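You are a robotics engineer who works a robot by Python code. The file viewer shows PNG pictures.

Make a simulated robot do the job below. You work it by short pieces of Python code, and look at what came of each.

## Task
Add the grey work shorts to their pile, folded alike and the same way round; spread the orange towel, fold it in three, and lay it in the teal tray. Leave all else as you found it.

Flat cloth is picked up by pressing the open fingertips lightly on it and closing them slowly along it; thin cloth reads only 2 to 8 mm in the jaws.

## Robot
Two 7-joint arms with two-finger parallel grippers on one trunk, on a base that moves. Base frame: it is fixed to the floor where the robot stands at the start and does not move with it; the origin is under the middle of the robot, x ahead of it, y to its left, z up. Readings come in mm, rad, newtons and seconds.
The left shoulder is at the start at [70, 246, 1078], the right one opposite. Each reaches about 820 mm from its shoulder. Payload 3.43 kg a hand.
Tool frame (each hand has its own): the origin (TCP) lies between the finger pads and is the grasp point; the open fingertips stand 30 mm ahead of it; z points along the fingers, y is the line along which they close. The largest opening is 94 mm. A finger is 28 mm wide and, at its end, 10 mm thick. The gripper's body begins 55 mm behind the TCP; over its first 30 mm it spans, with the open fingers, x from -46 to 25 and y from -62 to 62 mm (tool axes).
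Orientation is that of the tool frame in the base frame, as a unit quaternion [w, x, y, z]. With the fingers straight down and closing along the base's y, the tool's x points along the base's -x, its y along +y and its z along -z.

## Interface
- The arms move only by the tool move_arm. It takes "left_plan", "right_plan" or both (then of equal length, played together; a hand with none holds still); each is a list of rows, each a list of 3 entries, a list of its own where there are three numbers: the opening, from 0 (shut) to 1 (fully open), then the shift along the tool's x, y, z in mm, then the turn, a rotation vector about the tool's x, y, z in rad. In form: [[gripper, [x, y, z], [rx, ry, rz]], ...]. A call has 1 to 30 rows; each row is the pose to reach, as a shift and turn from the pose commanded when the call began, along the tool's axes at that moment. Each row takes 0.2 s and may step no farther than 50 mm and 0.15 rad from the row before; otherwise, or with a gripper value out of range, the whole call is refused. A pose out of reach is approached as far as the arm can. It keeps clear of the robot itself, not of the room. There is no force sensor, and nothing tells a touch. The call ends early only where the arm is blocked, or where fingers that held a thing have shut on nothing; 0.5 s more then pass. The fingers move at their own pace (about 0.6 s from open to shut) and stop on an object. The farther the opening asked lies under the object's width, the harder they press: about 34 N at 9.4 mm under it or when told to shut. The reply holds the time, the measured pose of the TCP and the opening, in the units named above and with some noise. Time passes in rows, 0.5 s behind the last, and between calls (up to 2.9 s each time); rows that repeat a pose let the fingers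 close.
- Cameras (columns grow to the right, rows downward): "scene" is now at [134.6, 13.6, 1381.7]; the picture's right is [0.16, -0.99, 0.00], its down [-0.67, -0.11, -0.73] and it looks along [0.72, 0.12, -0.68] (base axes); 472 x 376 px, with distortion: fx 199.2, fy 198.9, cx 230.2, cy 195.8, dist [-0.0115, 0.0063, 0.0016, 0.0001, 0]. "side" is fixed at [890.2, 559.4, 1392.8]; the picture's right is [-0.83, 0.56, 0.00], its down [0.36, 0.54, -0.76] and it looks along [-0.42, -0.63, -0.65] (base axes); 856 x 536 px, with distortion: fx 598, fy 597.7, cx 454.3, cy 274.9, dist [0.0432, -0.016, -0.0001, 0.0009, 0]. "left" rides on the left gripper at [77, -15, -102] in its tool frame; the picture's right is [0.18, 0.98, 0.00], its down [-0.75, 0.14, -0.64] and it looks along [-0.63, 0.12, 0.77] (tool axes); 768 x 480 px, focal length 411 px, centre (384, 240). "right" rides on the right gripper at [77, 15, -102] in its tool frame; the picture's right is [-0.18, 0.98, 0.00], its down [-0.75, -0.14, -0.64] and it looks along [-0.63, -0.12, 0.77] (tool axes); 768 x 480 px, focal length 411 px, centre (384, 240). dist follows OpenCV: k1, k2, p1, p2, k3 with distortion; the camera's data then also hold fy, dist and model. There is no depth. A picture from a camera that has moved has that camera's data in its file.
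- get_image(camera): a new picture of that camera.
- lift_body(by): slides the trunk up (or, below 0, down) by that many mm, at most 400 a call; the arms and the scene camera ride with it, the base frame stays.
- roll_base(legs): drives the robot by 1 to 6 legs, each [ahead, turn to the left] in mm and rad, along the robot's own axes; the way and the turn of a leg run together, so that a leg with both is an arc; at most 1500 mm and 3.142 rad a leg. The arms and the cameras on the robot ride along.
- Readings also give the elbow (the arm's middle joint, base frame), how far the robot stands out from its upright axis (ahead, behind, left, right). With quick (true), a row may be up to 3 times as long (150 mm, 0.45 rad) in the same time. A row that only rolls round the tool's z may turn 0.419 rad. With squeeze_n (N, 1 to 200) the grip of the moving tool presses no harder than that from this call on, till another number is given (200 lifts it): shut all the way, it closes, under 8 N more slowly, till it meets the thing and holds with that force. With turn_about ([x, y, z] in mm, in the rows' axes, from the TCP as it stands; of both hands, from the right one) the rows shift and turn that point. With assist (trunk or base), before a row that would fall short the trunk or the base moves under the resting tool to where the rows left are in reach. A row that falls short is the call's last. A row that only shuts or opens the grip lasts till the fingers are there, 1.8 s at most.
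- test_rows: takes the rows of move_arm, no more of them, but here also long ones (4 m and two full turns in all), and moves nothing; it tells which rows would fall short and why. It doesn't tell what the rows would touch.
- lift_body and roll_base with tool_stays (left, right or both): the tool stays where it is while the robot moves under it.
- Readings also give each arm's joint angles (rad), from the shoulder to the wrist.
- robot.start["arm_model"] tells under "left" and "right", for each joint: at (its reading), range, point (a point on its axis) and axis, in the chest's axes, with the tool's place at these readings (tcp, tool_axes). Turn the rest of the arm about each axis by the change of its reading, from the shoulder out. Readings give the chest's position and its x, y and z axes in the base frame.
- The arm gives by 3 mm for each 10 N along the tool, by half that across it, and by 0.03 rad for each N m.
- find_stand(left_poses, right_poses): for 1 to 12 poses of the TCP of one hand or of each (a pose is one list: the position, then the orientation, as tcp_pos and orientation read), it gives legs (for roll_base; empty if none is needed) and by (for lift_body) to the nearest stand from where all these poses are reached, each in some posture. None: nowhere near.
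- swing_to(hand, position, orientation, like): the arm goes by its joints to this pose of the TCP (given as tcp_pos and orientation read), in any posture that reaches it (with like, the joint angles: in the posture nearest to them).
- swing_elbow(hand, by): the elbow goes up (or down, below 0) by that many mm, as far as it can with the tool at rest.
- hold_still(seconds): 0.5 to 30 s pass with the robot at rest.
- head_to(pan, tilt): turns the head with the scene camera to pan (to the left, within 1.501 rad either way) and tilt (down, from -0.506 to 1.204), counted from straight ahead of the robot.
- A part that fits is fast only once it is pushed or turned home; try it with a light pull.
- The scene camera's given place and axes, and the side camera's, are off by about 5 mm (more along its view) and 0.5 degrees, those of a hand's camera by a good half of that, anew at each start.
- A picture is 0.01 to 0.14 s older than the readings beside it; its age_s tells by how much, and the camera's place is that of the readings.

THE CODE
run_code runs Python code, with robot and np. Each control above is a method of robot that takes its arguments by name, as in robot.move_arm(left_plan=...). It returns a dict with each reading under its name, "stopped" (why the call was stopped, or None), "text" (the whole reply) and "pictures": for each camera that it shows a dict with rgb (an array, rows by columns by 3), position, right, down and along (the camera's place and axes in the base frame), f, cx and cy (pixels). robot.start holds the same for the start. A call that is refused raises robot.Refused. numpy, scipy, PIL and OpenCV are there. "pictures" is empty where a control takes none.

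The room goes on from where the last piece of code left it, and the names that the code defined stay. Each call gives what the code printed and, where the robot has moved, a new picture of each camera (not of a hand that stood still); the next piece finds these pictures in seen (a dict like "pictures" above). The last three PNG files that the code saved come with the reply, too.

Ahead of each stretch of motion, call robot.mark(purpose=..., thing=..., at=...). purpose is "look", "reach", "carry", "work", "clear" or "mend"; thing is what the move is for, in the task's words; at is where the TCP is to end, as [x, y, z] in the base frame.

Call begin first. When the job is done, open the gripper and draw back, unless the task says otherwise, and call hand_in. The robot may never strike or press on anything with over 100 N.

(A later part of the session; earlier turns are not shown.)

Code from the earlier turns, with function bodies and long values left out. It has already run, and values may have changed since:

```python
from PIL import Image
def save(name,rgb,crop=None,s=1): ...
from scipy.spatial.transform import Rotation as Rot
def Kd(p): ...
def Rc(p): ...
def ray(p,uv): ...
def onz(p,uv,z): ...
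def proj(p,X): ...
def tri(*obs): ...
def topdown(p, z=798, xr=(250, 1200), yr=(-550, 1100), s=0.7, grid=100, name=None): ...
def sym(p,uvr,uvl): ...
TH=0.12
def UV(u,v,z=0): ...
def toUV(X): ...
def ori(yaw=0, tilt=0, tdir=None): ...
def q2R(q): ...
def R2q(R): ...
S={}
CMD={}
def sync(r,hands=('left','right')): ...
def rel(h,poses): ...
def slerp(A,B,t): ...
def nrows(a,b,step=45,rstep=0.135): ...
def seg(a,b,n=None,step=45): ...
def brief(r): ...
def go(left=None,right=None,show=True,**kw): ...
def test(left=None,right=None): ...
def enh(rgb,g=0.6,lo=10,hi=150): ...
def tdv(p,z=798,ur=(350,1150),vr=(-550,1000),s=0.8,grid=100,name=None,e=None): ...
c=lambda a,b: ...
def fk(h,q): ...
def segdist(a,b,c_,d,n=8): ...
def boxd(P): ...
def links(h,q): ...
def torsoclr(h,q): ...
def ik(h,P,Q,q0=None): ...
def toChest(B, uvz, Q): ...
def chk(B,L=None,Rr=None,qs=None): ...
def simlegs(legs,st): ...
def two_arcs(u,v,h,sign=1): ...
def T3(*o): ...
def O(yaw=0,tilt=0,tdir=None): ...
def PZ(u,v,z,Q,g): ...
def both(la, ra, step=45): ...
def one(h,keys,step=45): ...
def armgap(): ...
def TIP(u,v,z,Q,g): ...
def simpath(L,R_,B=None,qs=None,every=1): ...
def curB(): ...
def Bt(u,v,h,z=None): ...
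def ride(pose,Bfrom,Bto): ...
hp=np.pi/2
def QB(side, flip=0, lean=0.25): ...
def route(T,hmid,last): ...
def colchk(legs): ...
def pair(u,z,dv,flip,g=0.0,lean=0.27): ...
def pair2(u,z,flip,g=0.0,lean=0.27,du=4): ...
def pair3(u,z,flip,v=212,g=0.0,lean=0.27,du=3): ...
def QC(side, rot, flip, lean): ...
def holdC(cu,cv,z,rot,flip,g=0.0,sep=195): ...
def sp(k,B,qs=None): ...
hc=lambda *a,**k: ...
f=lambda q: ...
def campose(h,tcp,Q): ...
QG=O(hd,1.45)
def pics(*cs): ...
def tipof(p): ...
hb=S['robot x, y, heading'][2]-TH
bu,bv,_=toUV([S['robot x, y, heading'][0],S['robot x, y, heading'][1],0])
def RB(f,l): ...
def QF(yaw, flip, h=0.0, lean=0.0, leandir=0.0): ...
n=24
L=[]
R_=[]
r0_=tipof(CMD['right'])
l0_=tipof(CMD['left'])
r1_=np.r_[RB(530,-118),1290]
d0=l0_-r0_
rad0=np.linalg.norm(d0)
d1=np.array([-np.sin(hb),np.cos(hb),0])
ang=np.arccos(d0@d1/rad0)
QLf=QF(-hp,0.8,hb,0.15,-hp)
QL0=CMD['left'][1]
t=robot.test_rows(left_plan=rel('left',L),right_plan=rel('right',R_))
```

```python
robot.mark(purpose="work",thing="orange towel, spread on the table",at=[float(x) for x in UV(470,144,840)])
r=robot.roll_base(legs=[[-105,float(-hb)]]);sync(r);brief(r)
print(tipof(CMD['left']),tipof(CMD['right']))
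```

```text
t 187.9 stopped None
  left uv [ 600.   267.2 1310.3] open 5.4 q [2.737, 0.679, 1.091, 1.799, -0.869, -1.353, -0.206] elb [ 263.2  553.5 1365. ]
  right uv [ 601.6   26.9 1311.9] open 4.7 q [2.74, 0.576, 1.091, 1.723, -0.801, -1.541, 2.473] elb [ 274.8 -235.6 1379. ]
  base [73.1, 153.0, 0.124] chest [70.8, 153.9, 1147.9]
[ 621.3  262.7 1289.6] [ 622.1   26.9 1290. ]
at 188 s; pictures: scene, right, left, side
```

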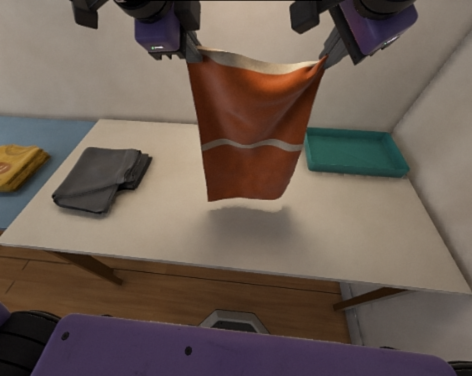

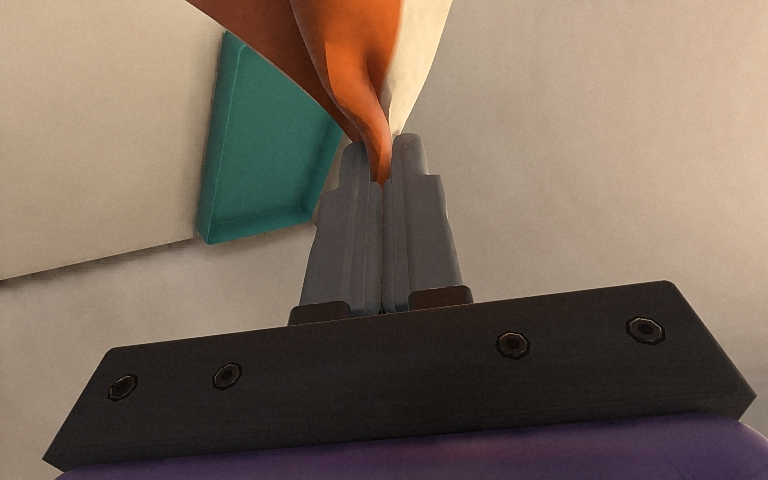

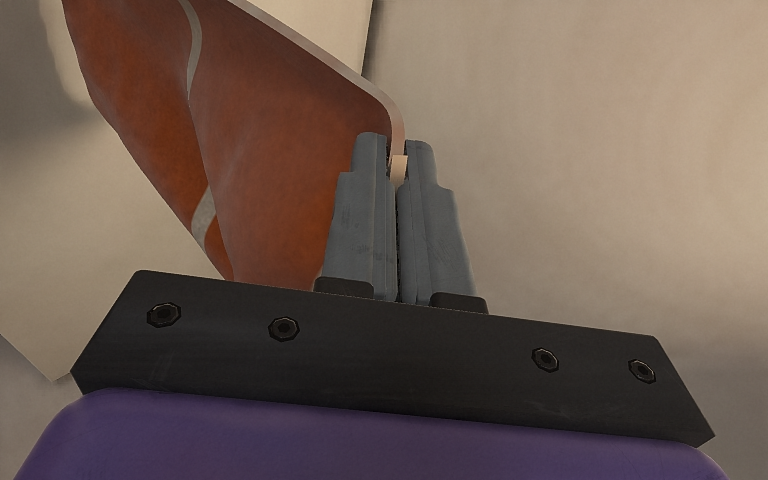

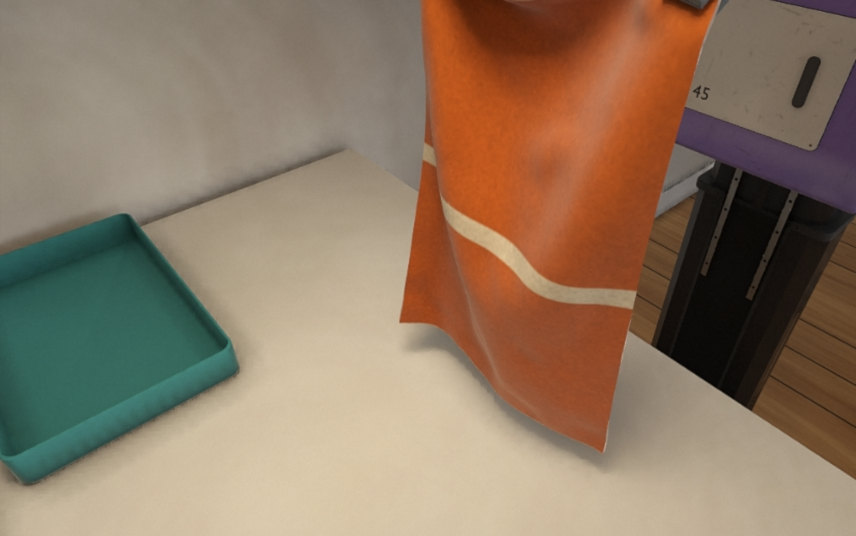

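```python
sd28,SC28,L28,R28=pics('side','scene','left','right')
save('a.png',enh(SC28['rgb'],0.8,10,200),(165,20,355,225),5)
save('b.png',enh(sd28['rgb'],0.8,10,220),(400,0,856,536),2)
```

```text
at 190 s; pictures: a.png, b.png
```

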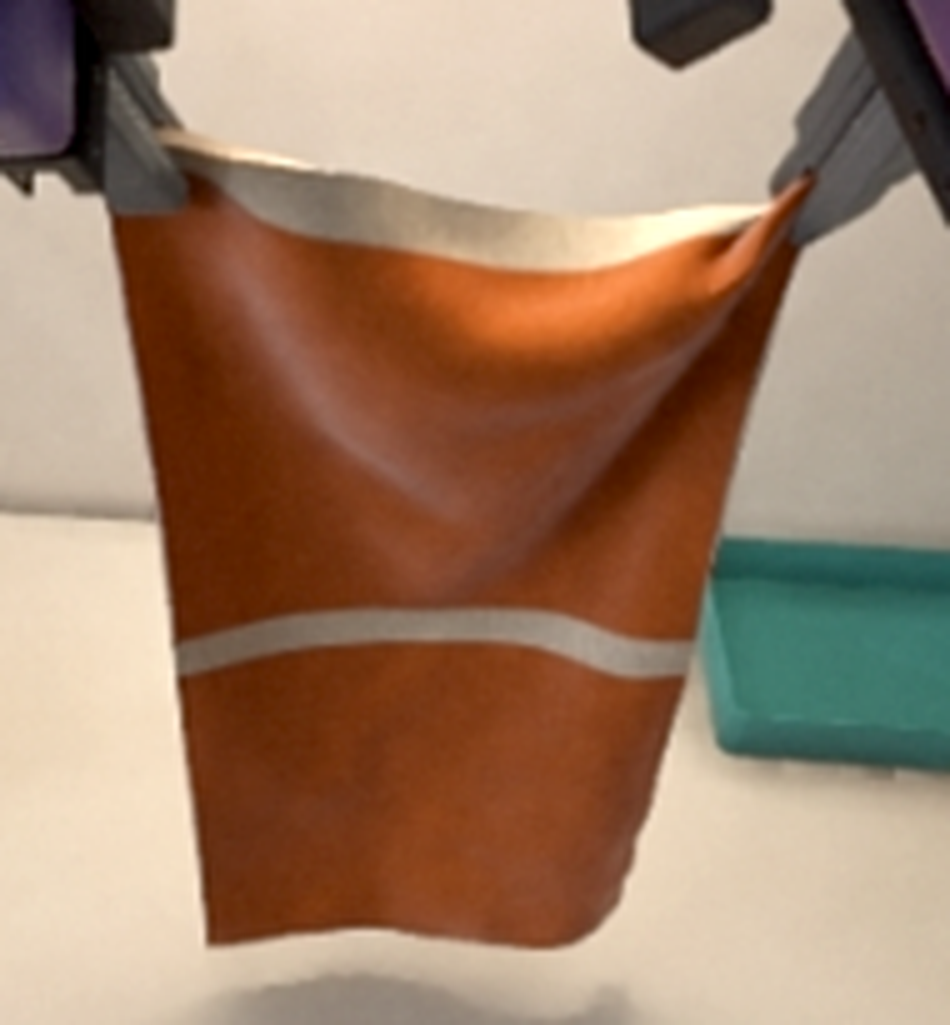

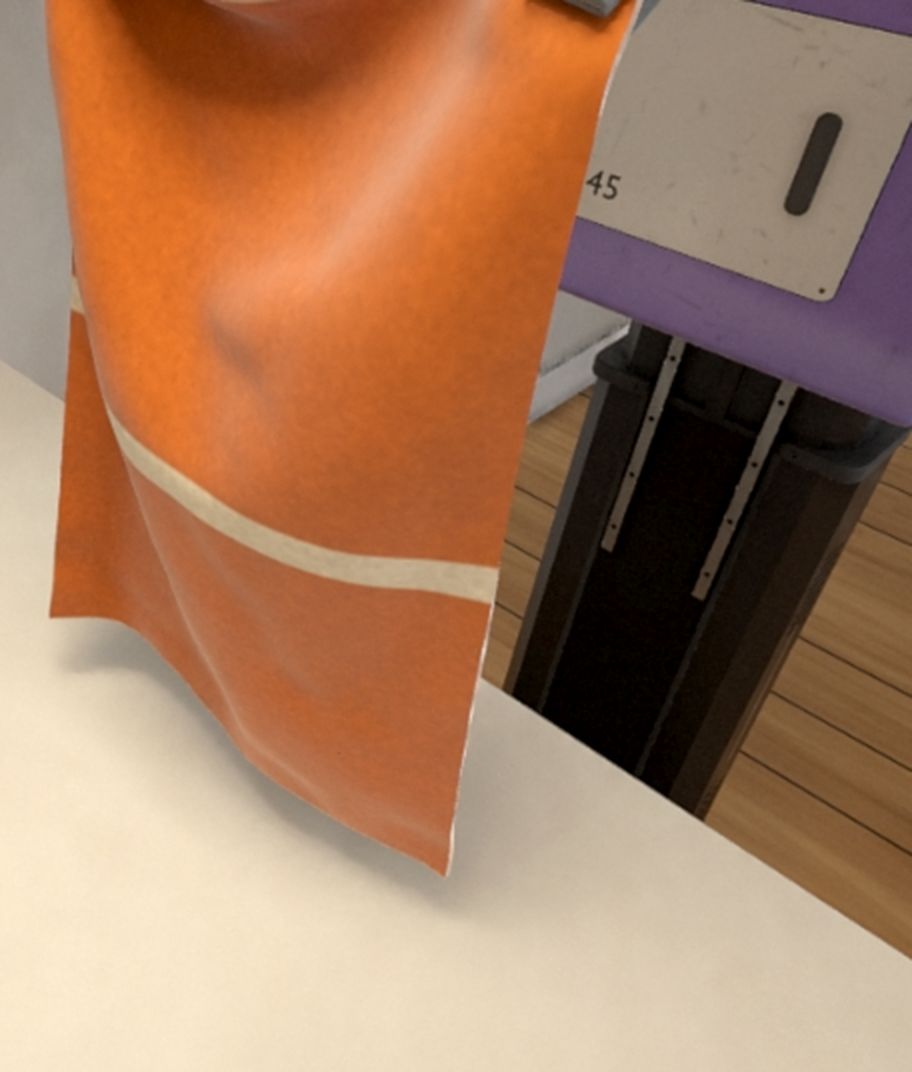

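```python
s_=lambda x,y:(165+x/5,20+y/5);d_=lambda x,y:(400+x/2,y/2)
print('low left',T3((SC28,s_(209,943)),(sd28,d_(448,876))))
print('low right',T3((SC28,s_(632,868)),(sd28,d_(50,617))))
print('stripe left',T3((SC28,s_(180,663)),(sd28,d_(495,585))),'right',T3((SC28,s_(690,657)),(sd28,d_(73,295))))
```

```text
low left (array([569.3, 279. , 840.8]), [4.9, 4.9])
low right (array([628.5,   1.5, 880. ]), [15.9, 15.9])
stripe left (array([ 603.3,  277.6, 1070.3]), [3.9, 3.9]) right (array([ 605.3,   17. , 1095.4]), [4.5, 4.5])
at 190 s; pictures: none, as the robot has not moved
```

```python
def lay(u,z,flip,du=0,dz=0,g=0.0,sep=247,vc=145):
    return TIP(u,vc+sep/2,z,QF(-hp,flip,0,0.15,-hp),g),TIP(u+du,vc-sep/2,z+dz,QF(-1.0,flip),g)
B4=Bt(130,144,0)
ks=[lay(720,1300,0.95,0,-15),lay(850,1295,1.15,0,-20),lay(925,1280,1.22,0,-20),lay(922,1262,1.22,0,-20),lay(890,1228,1.15,5,-18),lay(800,1145,1.0,10,-15),lay(690,1035,0.85,14,-13),lay(580,925,0.7,16,-10),lay(505,850,0.6,18,-4),lay(474,817,0.55,20,0)]
qs=None
for k in ks: qs=sp(k,B4,qs)
```

```text
0 l [566. 129. 169.] e0 clr141 cam382 q[ 2.7  0.7  1.1  1.7 -1.1 -1.2 -0.3] | r [ 566. -122.  155.] e0 clr133 cam354 q[ 2.7  0.6  1.   1.7 -1.1 -1.3  2.5] gap 260
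0 l [693. 129. 159.] e0 clr127 cam493 q[ 2.4  0.5  1.   1.4 -1.4 -0.8 -0.4] | r [ 693. -122.  139.] e0 clr118 cam469 q[ 2.5  0.4  0.9  1.4 -1.5 -1.   2.4] gap 260
0 l [767. 129. 142.] e0 clr116 cam562 q[ 2.2  0.3  1.   1.1 -1.5 -0.7 -0.5] | r [ 767. -122.  122.] e0 clr108 cam540 q[ 2.3  0.3  0.9  1.1 -1.6 -0.8  2.3] gap 260
0 l [764. 129. 124.] e0 clr118 cam558 q[ 2.2  0.4  1.   1.1 -1.6 -0.7 -0.4] | r [ 764. -122.  104.] e0 clr110 cam537 q[ 2.3  0.3  0.9  1.1 -1.7 -0.8  2.4] gap 260
0 l [733. 129.  92.] e0 clr124 cam528 q[ 2.3  0.4  1.   1.3 -1.6 -0.7 -0.3] | r [ 738. -122.   74.] e0 clr114 cam512 q[ 2.3  0.3  0.9  1.3 -1.7 -0.8  2.5] gap 260
0 l [645. 129.  13.] e0 clr138 cam445 q[ 2.4  0.6  0.9  1.8 -1.7 -0.8 -0. ] | r [ 655. -122.   -2.] e0 clr124 cam432 q[ 2.4  0.4  0.8  1.7 -1.7 -0.9  2.7] gap 260
0 l [538. 129. -93.] e0 clr149 cam345 q[ 2.4  0.7  0.8  2.2 -1.9 -1.   0.3] | r [ 551. -122. -106.] e0 clr147 cam335 q[ 2.1  0.7  1.   2.1 -1.8 -1.3  3. ] gap 260
0 l [ 431.  129. -200.] e0 clr154 cam248 q[ 2.2  0.8  0.7  2.5 -2.1 -1.1  0.7] | r [ 447. -123. -210.] e0 clr156 cam238 q[ 0.9  0.8  2.   2.4 -2.  -2.   3. ] gap 260
0 l [ 358.  129. -273.] e24 clr155 cam188 q[ 1.8  0.8  0.9  2.5 -2.2 -1.3  0.7] | r [ 376. -122. -277.] e0 clr135 cam178 q[ 0.5  0.8  2.   2.5 -2.2 -2.1  3. ] gap 250
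0 l [ 328.  129. -306.] e25 clr130 cam173 q[ 1.   1.   1.4  2.5 -2.3 -1.6  0.5] | r [ 348. -122. -305.] e0 clr117 cam162 q[ 0.4  0.8  2.   2.5 -2.3 -2.   3. ] gap 249
at 190 s; pictures: none, as the robot has not moved
```

```python
def lay(u,z,flip,du=0,dz=0,g=0.0,sep=247,vc=145,yr=-1.0):
    return TIP(u,vc+sep/2,z,QF(-hp,flip,0,0.08,-hp),g),TIP(u+du,vc-sep/2,z+dz,QF(yr,flip),g)
ks=[lay(720,1300,0.95,0,-15),lay(850,1295,1.15,0,-20),lay(905,1285,1.2,0,-20),lay(925,1278,1.22,0,-20),lay(924,1264,1.22,0,-20),lay(890,1228,1.15,5,-18,yr=-0.95),lay(800,1145,1.0,10,-15,yr=-0.85),lay(690,1035,0.85,14,-13,yr=-0.7),lay(580,925,0.7,16,-10,yr=-0.55),lay(505,850,0.6,18,-4,yr=-0.45),lay(478,820,0.55,20,0,yr=-0.45)]
L,R_=both([k[0] for k in ks],[k[1] for k in ks],step=38);print(len(L))
t=robot.test_rows(left_plan=rel('left',L[:30]),right_plan=rel('right',R_[:30]));print(t['text'])
qs=simpath(L,R_,every=4)
```

```text
30
every row is in reach
0 l [544. 122. 165.] e0 clr139 cam363 q[ 2.7  0.6  1.1  1.7 -1.  -1.3 -0.2] | r [ 544. -121.  161.] e0 clr132 cam343 q[ 2.7  0.6  1.1  1.7 -0.9 -1.5  2.4] gap 250
4 l [671. 124. 164.] e0 clr123 cam471 q[ 2.5  0.5  1.   1.4 -1.3 -1.  -0.3] | r [ 670. -125.  147.] e0 clr120 cam451 q[ 2.5  0.4  1.   1.4 -1.3 -1.1  2.4] gap 254
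8 l [789. 123. 148.] e0 clr105 cam579 q[ 2.2  0.2  1.   0.8 -1.4 -0.8 -0.6] | r [ 788. -126.  128.] e0 clr103 cam562 q[ 2.2  0.2  1.   0.9 -1.5 -0.8  2.2] gap 254
12 l [774. 123.  92.] e0 clr112 cam563 q[ 2.2  0.3  1.   1.1 -1.5 -0.7 -0.4] | r [ 778. -126.   74.] e0 clr108 cam551 q[ 2.2  0.2  0.9  1.1 -1.6 -0.8  2.3] gap 254
16 l [687. 124.  13.] e0 clr126 cam480 q[ 2.3  0.5  0.9  1.6 -1.6 -0.8 -0.1] | r [ 696. -126.   -2.] e0 clr120 cam468 q[ 2.3  0.4  0.8  1.5 -1.6 -0.9  2.4] gap 254
20 l [579. 124. -93.] e0 clr138 cam380 q[ 2.4  0.6  0.8  2.  -1.8 -0.9  0.3] | r [ 592. -125. -106.] e0 clr128 cam362 q[ 2.4  0.5  0.7  2.  -1.8 -1.   2.6] gap 254
24 l [ 473.  125. -200.] e0 clr143 cam283 q[ 2.3  0.6  0.7  2.3 -2.  -1.1  0.6] | r [ 487. -125. -210.] e0 clr130 cam257 q[ 2.3  0.5  0.7  2.2 -1.9 -1.1  2.8] gap 254
28 l [ 387.  125. -288.] e0 clr142 cam213 q[ 2.   0.6  0.7  2.4 -2.2 -1.2  0.9] | r [ 405. -124. -290.] e0 clr130 cam189 q[ 2.1  0.5  0.6  2.4 -2.1 -1.2  3. ] gap 254
29 l [ 374.  125. -302.] e0 clr141 cam206 q[ 2.   0.6  0.7  2.5 -2.2 -1.2  0.9] | r [ 393. -124. -302.] e0 clr133 cam183 q[ 2.   0.5  0.7  2.4 -2.1 -1.2  3. ] gap 254
at 193 s; pictures: scene, side
```

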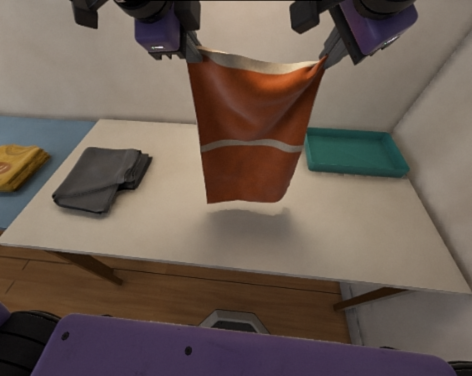

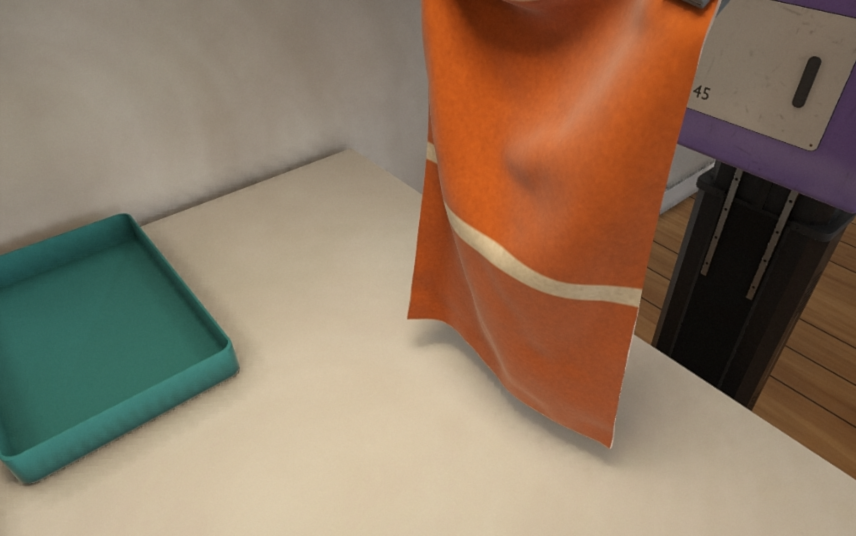

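```python
robot.mark(purpose="work",thing="orange towel, spread on the table",at=[float(x) for x in L[-1][0]])
r=go(L[:21],R_[:21])
Lrest,Rrest=L[21:],R_[21:]
```

```text
t 197.9 stopped None
  left uv [ 667.1  271.1 1054.7] open 5.4 q [2.379, 0.583, 0.782, 2.021, -1.805, -0.927, 0.297] elb [ 345.5  534.5 1317. ]
  right uv [ 681.4   21.7 1042.1] open 4.7 q [2.325, 0.531, 0.791, 1.965, -1.791, -1.019, 2.634] elb [ 365.4 -227.4 1312. ]
  base [73.0, 153.0, 0.124] chest [70.6, 154.2, 1148.6]
at 198 s; pictures: scene, right, left, side
```

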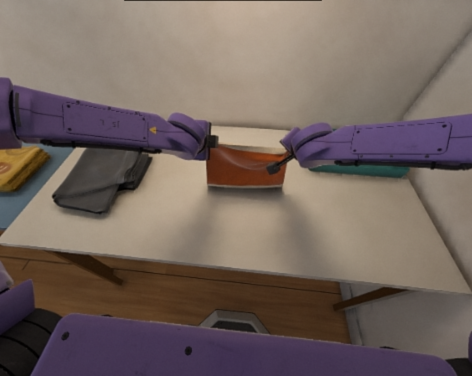

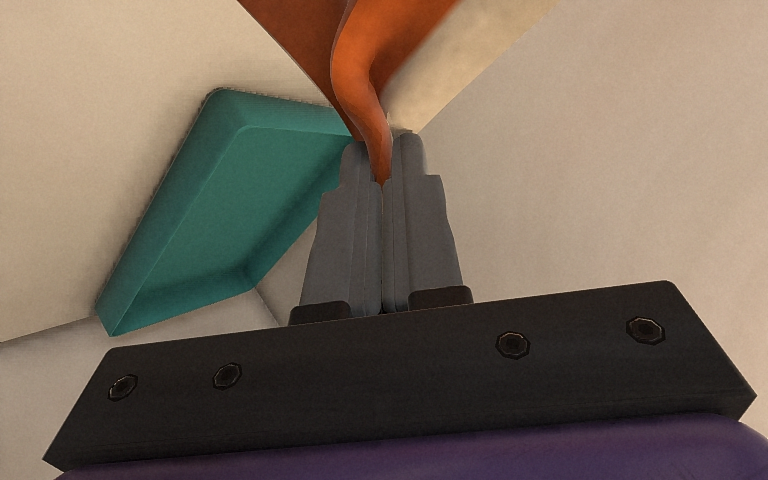

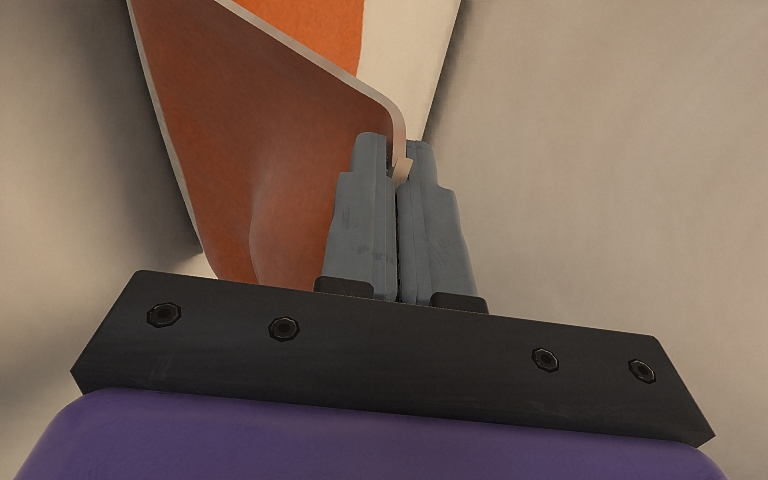

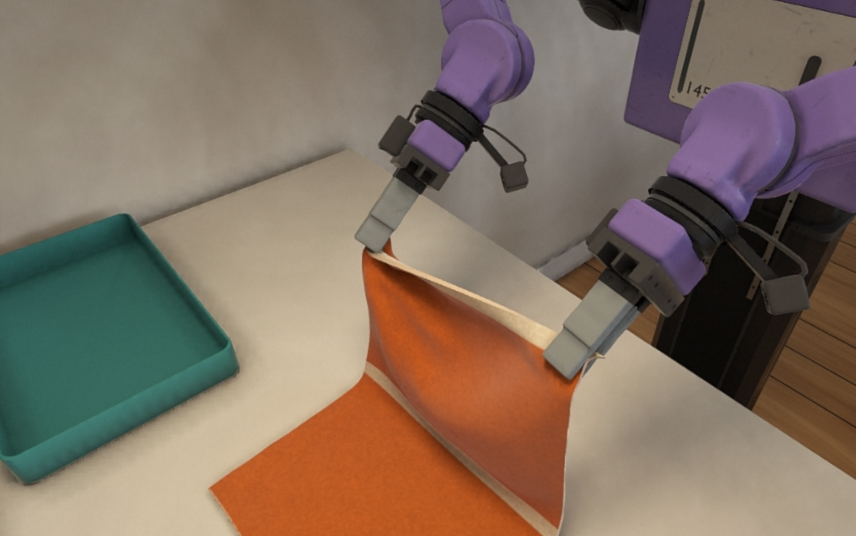

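```python
print('far right corner',toUV(onz(seen['side'],(209,488),803)))
r=go(Lrest,Rrest)
sd29,=pics('side')
tdv(sd29,803,(390,1000),(-80,400),1.6,50,'a.png',(0.9,10,220))
save('b.png',enh(sd29['rgb'],0.8,10,220),(440,230,760,480),4)
```

```text
far right corner [925.5  21.  803. ]
t 201.2 stopped None
  left uv [462.3 271.1 845.7] open 5.4 q [2.007, 0.555, 0.635, 2.447, -2.208, -1.203, 0.963] elb [ 396.5  531.4 1234. ]
  right uv [481.9  22.3 847.4] open 5.0 q [1.977, 0.534, 0.696, 2.382, -2.068, -1.286, 2.95] elb [ 408.5 -229.5 1230. ]
  base [73.1, 153.0, 0.124] chest [70.1, 154.4, 1147.7]
at 201 s; pictures: scene, right, left, side, a.png, b.png
```

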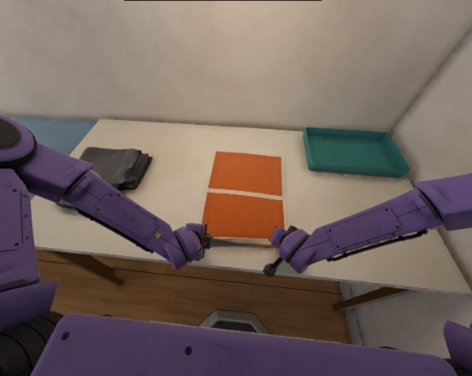

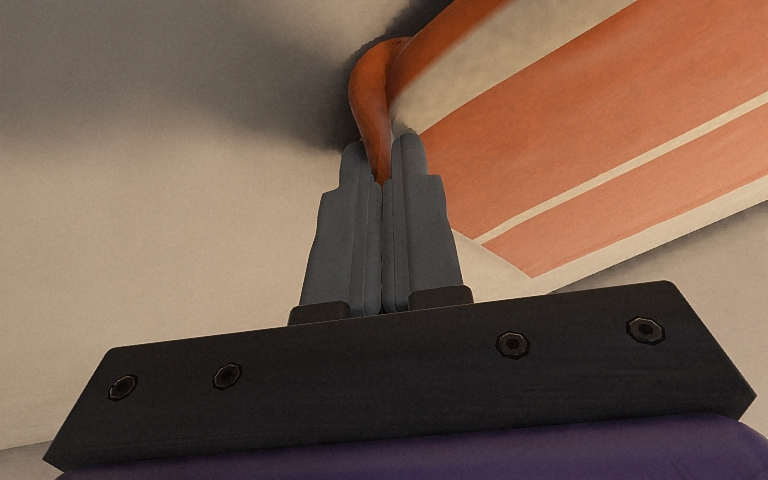

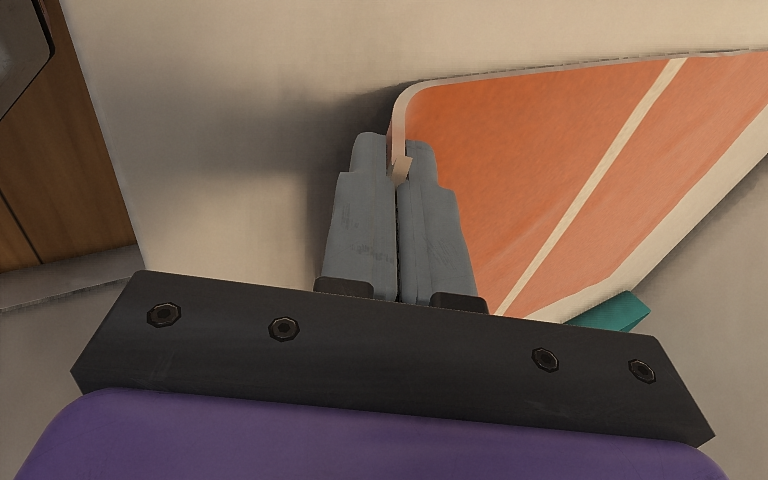

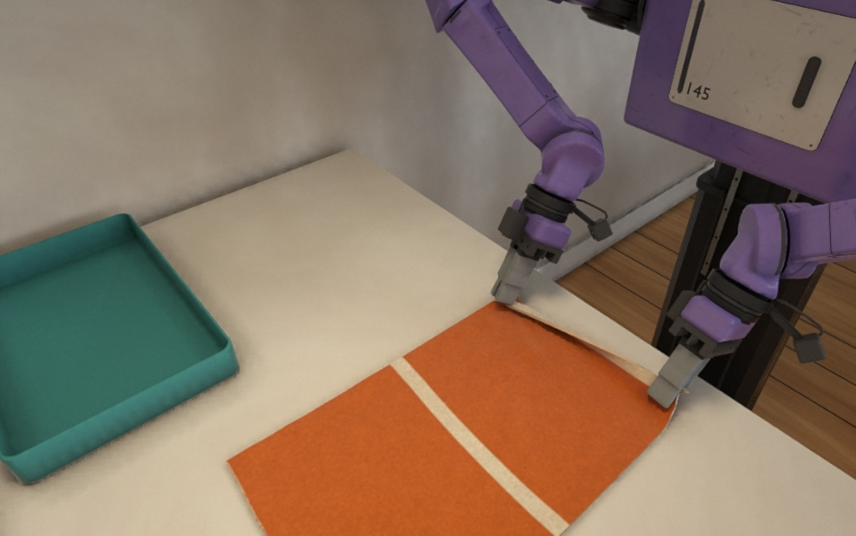

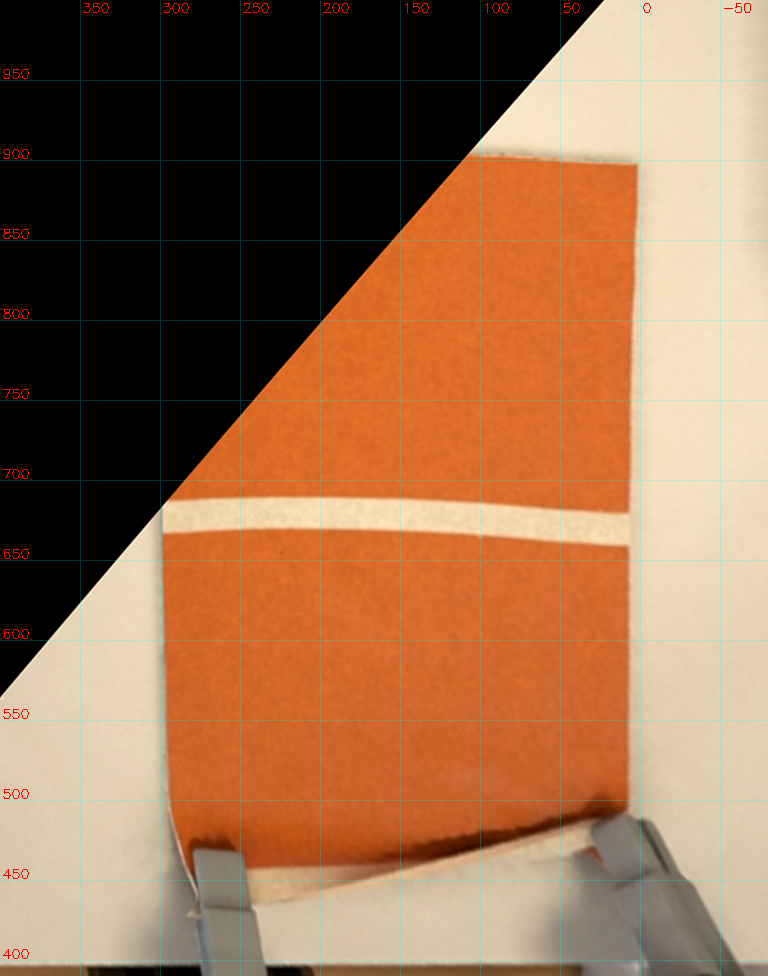

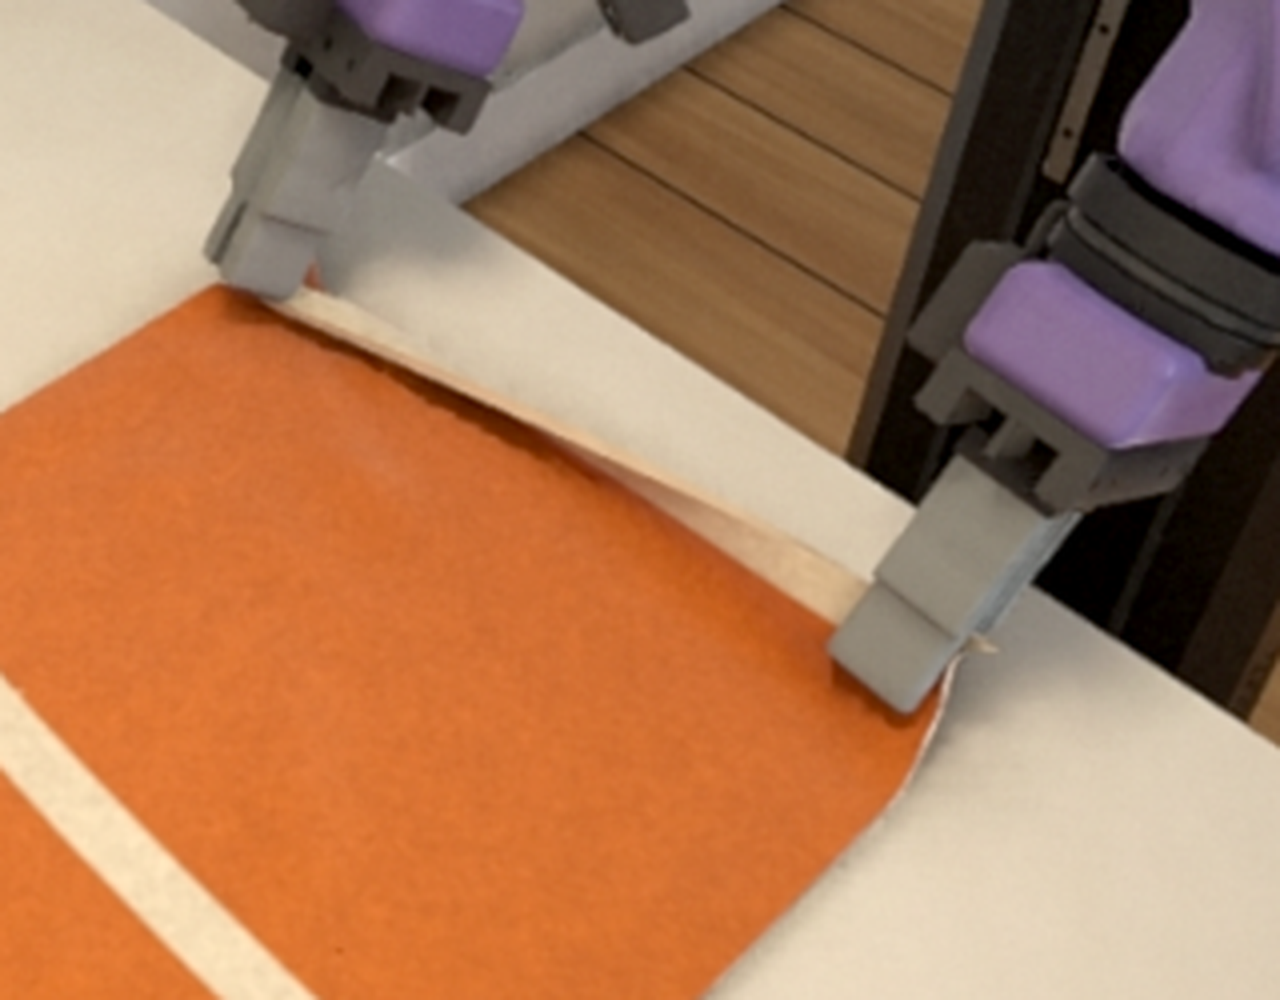

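```python
ks=[lay(474,821,0.53,20,0,g=0.2,yr=-0.45),lay(466,822,0.5,18,0,g=0.36,yr=-0.45),lay(440,820,0.36,12,-2,g=0.36,yr=-0.45,sep=255),lay(415,820,0.22,5,-2,g=0.36,yr=-0.4,sep=262)]
L,R_=both([k[0] for k in ks],[k[1] for k in ks],step=18)
a,b=L[-1],R_[-1]
k1=(TIP(420,275,860,QB(1,0.15,0.05),0.5),TIP(420,20,860,QF(-0.15,0.15),0.5))
k2=(TIP(432,272,885,QB(1,0.08,0.0),0.55),TIP(432,32,885,QB(-1,0.08,0.0),0.55))
for k in (k1,k2):
    n=max(nrows(a,k[0],30),nrows(b,k[1],30));L+=seg(a,k[0],n);R_+=seg(b,k[1],n);a,b=k
print(len(L))
t=robot.test_rows(left_plan=rel('left',L),right_plan=rel('right',R_));print(t['text'])
if t['text'].startswith('every'):
    robot.mark(purpose="clear",thing="orange towel",at=[float(x) for x in L[-1][0]])
    r=go(L,R_)
```

```text
21
every row is in reach
t 205.9 stopped None
  left uv [429.9 272.4 915.1] open 50.0 q [2.332, 0.571, 0.731, 2.389, -1.155, -1.047, 0.229] elb [ 354.3  532.4 1307. ]
  right uv [429.5  32.3 914.9] open 50.4 q [2.098, 0.695, 0.944, 2.379, -1.197, -1.304, 0.377] elb [ 375.9 -265.9 1252. ]
  base [73.0, 153.0, 0.124] chest [70.5, 154.1, 1147.7]
at 206 s; pictures: scene, right, left, side
```

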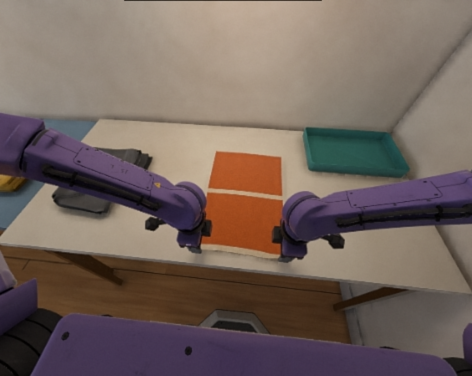

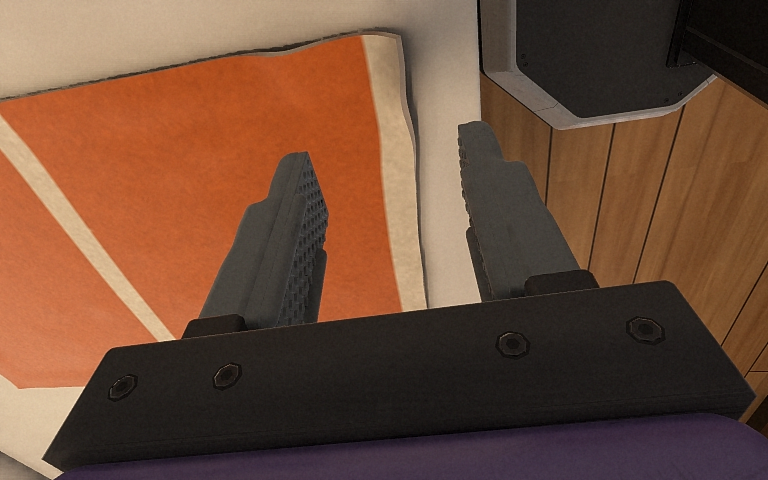

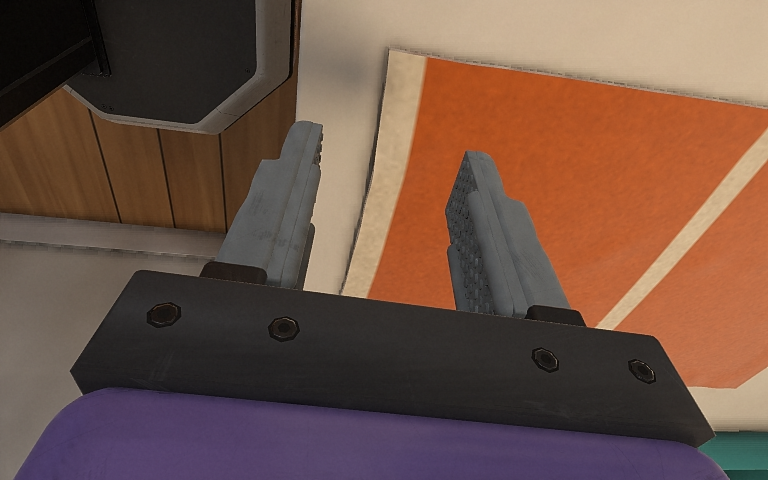

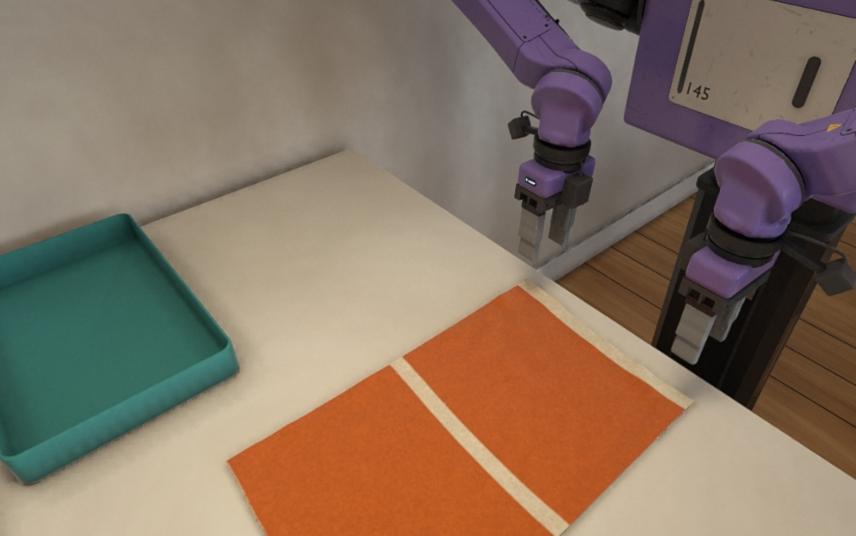

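```python
sd30,SC30,L30,R30=pics('side','scene','left','right')
print('near L',toUV(onz(L30,(388,49),803)),T3((L30,(388,49)),(sd30,(694,402))))
print('near R',toUV(onz(R30,(399,35),806)),T3((R30,(399,35)),(sd30,(527,279))))
print('far R',toUV(onz(sd30,(227,461),803)),toUV(onz(L30,(737,388),803)),toUV(onz(SC30,(281.5,157),803)),T3((L30,(737,388)),(sd30,(227,461))))
print('far L',toUV(onz(R30,(19,388),803)),toUV(onz(SC30,(216,151.5),803)),T3((R30,(19,388)),(SC30,(216,151.5))))
ims=[tdv(p,803,(390,950),(-40,340),1.4,50,None,(0.9,10,220)) for p in(sd30,L30,R30)]
Image.fromarray(np.hstack(ims)).save('a.png')
```

```text
near L [437.7 293.5 803. ] (array([437.4, 295.1, 804.7]), [1.1, 1.1])
near R [424.3   5.5 806. ] (array([424.2,   6.7, 802.9]), [0.5, 0.5])
far R [897.3   3.  803. ] [899.1   1.8 803. ] [902.4  -6.7 803. ] (array([897.2,   3.3, 803.7]), [0.2, 0.2])
far L [912.  301.1 803. ] [906.4 294.5 803. ] (array([901. , 293.4, 807.7]), [0.2, 0.2])
at 206 s; pictures: a.png
```

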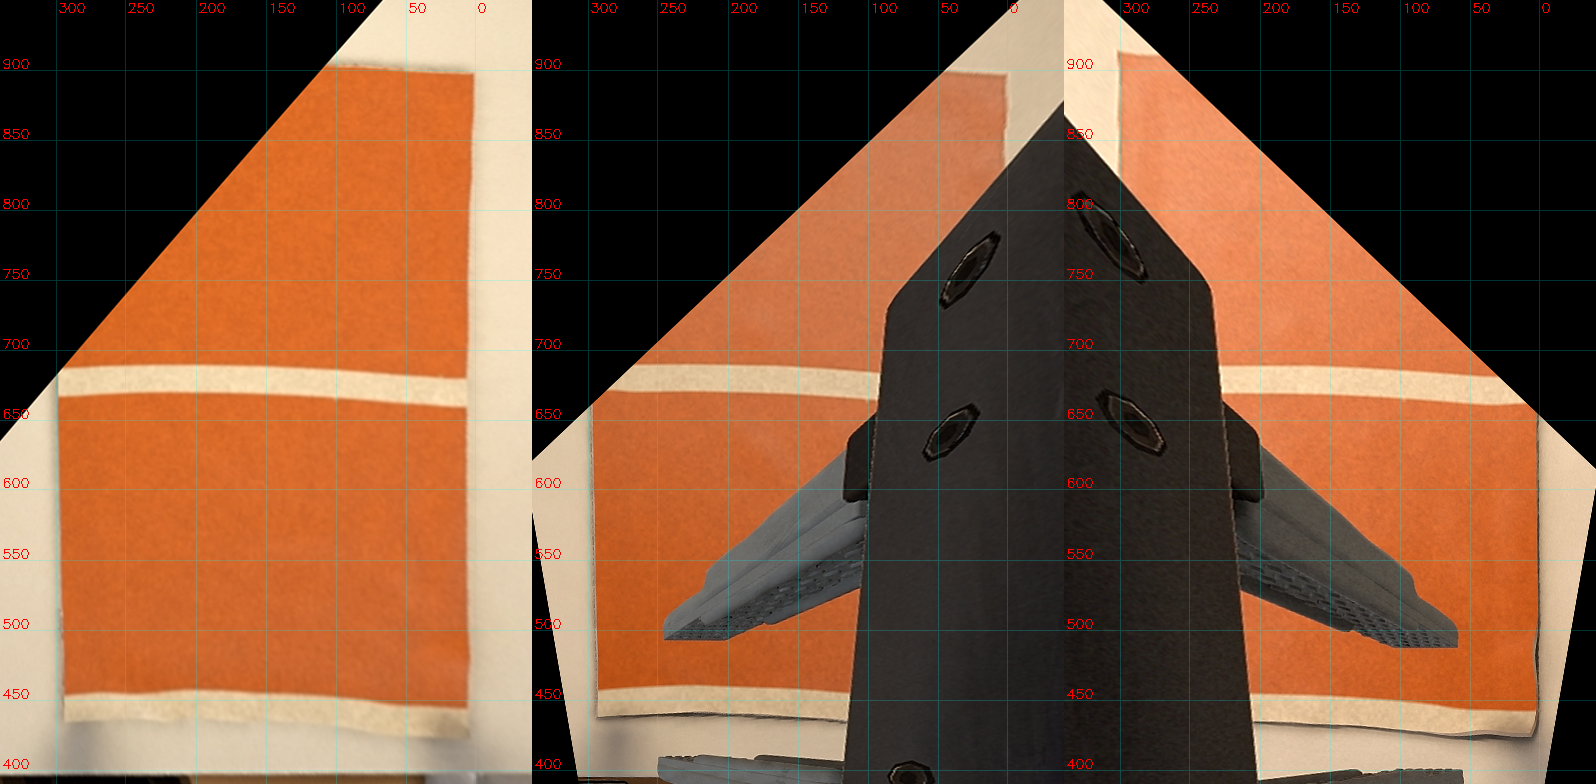

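```python
def tw(u,z,flip,g=0.0,du=6,vl=264,vr=38,lean=0.0): return TIP(u+du,vl,z,QB(1,flip,lean),g),TIP(u-du,vr,z,QB(-1,flip,lean),g)
ks=[tw(445,830,0.07,0.45),tw(446,806,0.07,0.45),tw(446,799.5,0.07,0.45)]
L,R_=both([k[0] for k in ks],[k[1] for k in ks],step=30)
robot.mark(purpose="reach",thing="orange towel, near edge",at=[float(x) for x in L[-1][0]])
r=go(L,R_);print('cmd',toUV(CMD['left'][0]),toUV(CMD['right'][0]))
```

```text
t 207.3 stopped None
  left uv [449.9 264.  832.3] open 41.8 q [2.077, 0.431, 0.667, 2.217, -1.414, -0.908, 0.293] elb [ 403.6  498.3 1260. ]
  right uv [437.5  38.2 832.2] open 42.1 q [1.876, 0.592, 0.859, 2.251, -1.475, -1.175, 0.414] elb [ 408.  -241.6 1206. ]
  base [73.0, 153.0, 0.124] chest [69.3, 154.1, 1148.7]
cmd [449.9 264.  829.4] [437.9  38.  829.4]
at 207 s; pictures: scene, right, left, side
```

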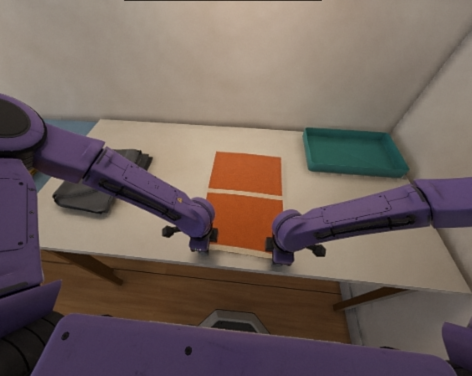

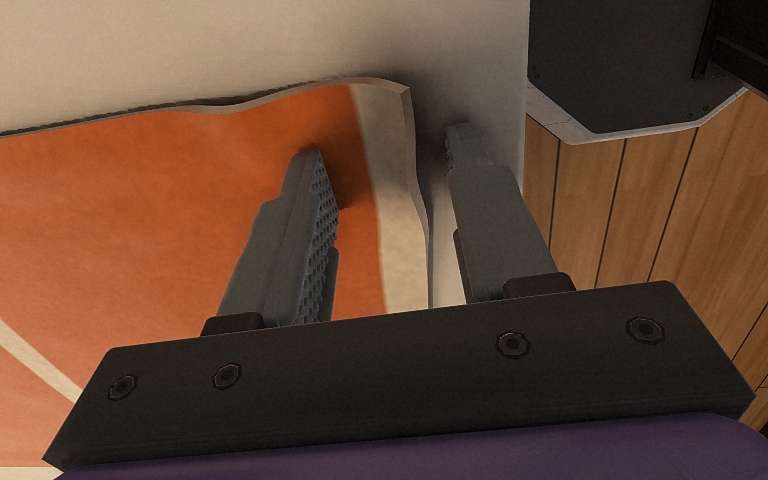

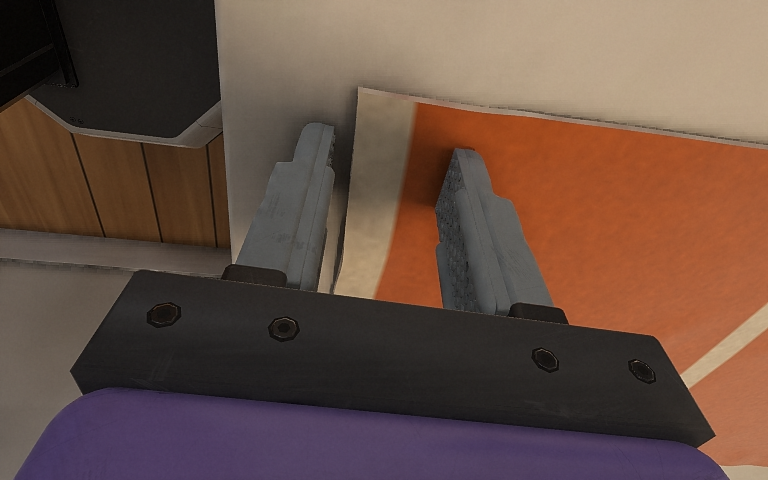

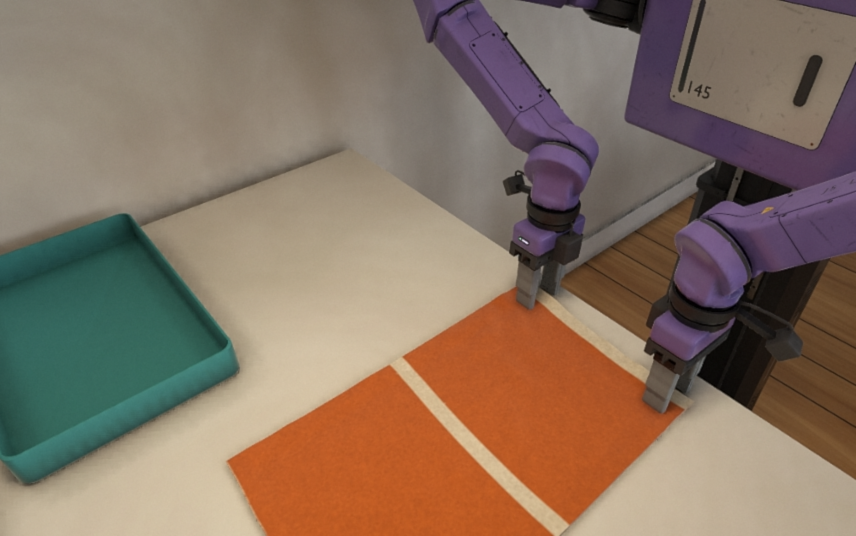

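```python
a=tw(446,799.8,0.07,0.45);b=tw(462,800.5,0.1,0.0)
L=seg(a[0],b[0],7)+[b[0]]*2;R_=seg(a[1],b[1],7)+[b[1]]*2
r=go(L,R_)
```

```text
t 209.2 stopped None
  left uv [463.9 263.7 832.6] open 7.9 q [2.07, 0.436, 0.677, 2.187, -1.417, -0.92, 0.284] elb [ 403.7  499.3 1256. ]
  right uv [451.4  38.8 833.1] open 8.6 q [1.873, 0.597, 0.871, 2.227, -1.487, -1.178, 0.398] elb [ 407.9 -242.6 1204. ]
  base [73.0, 153.0, 0.124] chest [68.8, 154.0, 1147.3]
at 209 s; pictures: scene, right, left, side
```

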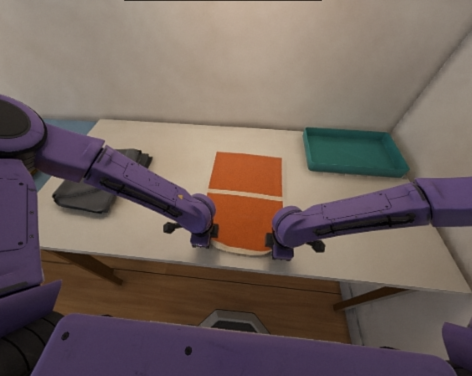

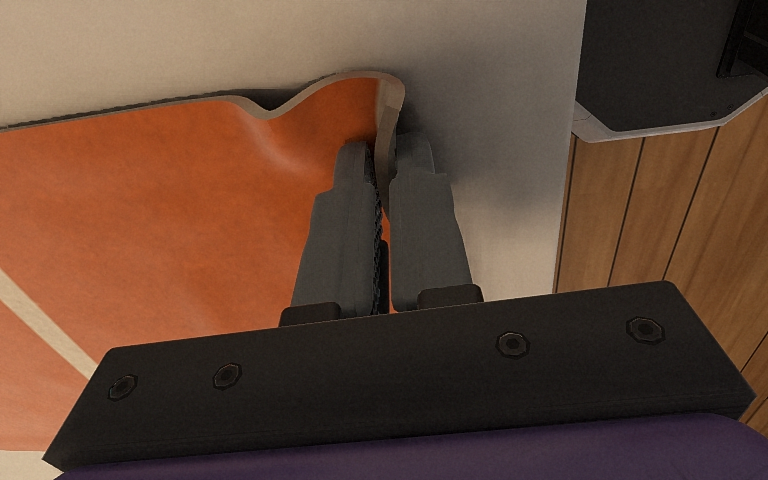

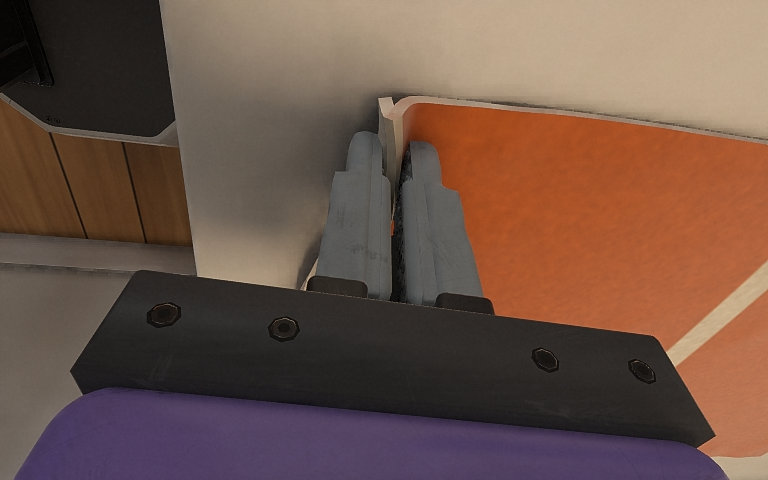

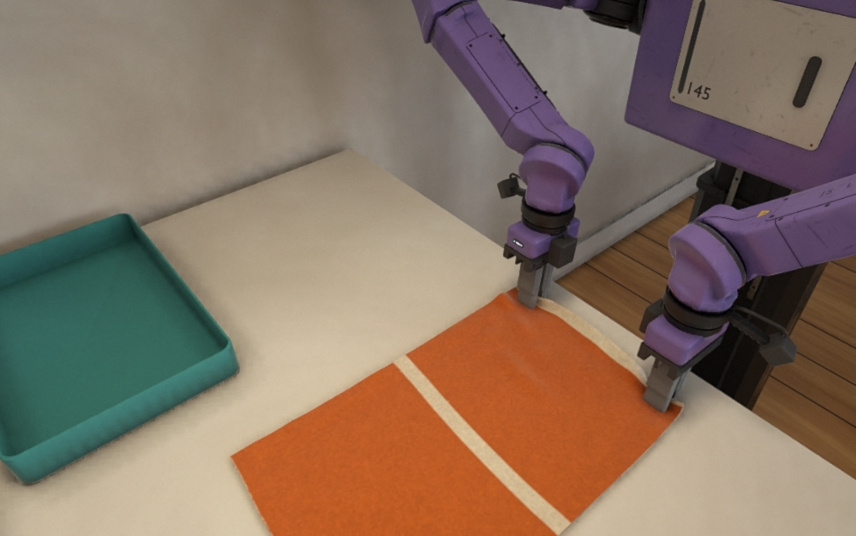

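```python
ks=[tw(464,835,0.1),tw(485,875,0.0,du=5),tw(515,897,-0.15,du=3)]
L,R_=both([k[0] for k in ks],[k[1] for k in ks],step=25)
robot.mark(purpose="work",thing="orange towel, fold the near third over",at=[float(x) for x in UV(690,150,846)])
r=go(L,R_)
r=robot.roll_base(legs=[[120,0]]);sync(r);brief(r)
ks=[tw(658,868,-0.45,du=1),tw(671,840,-0.6,du=0),tw(674,823,-0.68,du=0)]
L,R_=both([k[0] for k in ks],[k[1] for k in ks],step=22)
t=robot.test_rows(left_plan=rel('left',L),right_plan=rel('right',R_));print(t['text'])
if t['text'].startswith('every') and min(S['left_opening'],S['right_opening'])>2:
    r=go(L,R_)
    sd31,=pics('side');tdv(sd31,806,(450,950),(-80,380),1.8,50,'a.png',(0.9,10,220))
```

```text
t 211.0 stopped None
  left uv [521.8 263.8 927.4] open 4.3 q [2.138, 0.501, 0.838, 1.892, -0.668, -1.316, -0.175] elb [ 389.2  513.1 1273. ]
  right uv [516.   37.7 927.5] open 2.9 q [1.979, 0.597, 1.03, 1.913, -0.764, -1.478, -0.009] elb [ 400.1 -240.6 1235. ]
  base [73.0, 153.0, 0.124] chest [69.9, 153.9, 1147.9]
t 213.0 stopped None
  left uv [639.4 265.6 927.4] open 4.3 q [2.136, 0.501, 0.838, 1.887, -0.661, -1.319, -0.18] elb [ 506.2  514.1 1273. ]
  right uv [633.2  39.8 927.4] open 2.9 q [1.977, 0.595, 1.03, 1.913, -0.766, -1.478, -0.005] elb [ 518.1 -238.7 1234. ]
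  base [188.0, 168.1, 0.126] chest [185.9, 169.3, 1147.9]
every row is in reach
t 215.0 stopped None
  left uv [693.8 264.6 846.2] open 4.3 q [1.658, 0.168, 0.827, 1.007, -0.021, -1.953, -0.386] elb [ 562.5  421.7 1153. ]
  right uv [692.9  37.8 846. ] open 2.9 q [1.599, 0.227, 0.977, 1.03, -0.133, -1.998, -0.288] elb [ 565.5 -138.7 1139. ]
  base [188.0, 168.1, 0.126] chest [186.6, 169.5, 1147.8]
at 215 s; pictures: scene, right, left, side, a.png
```

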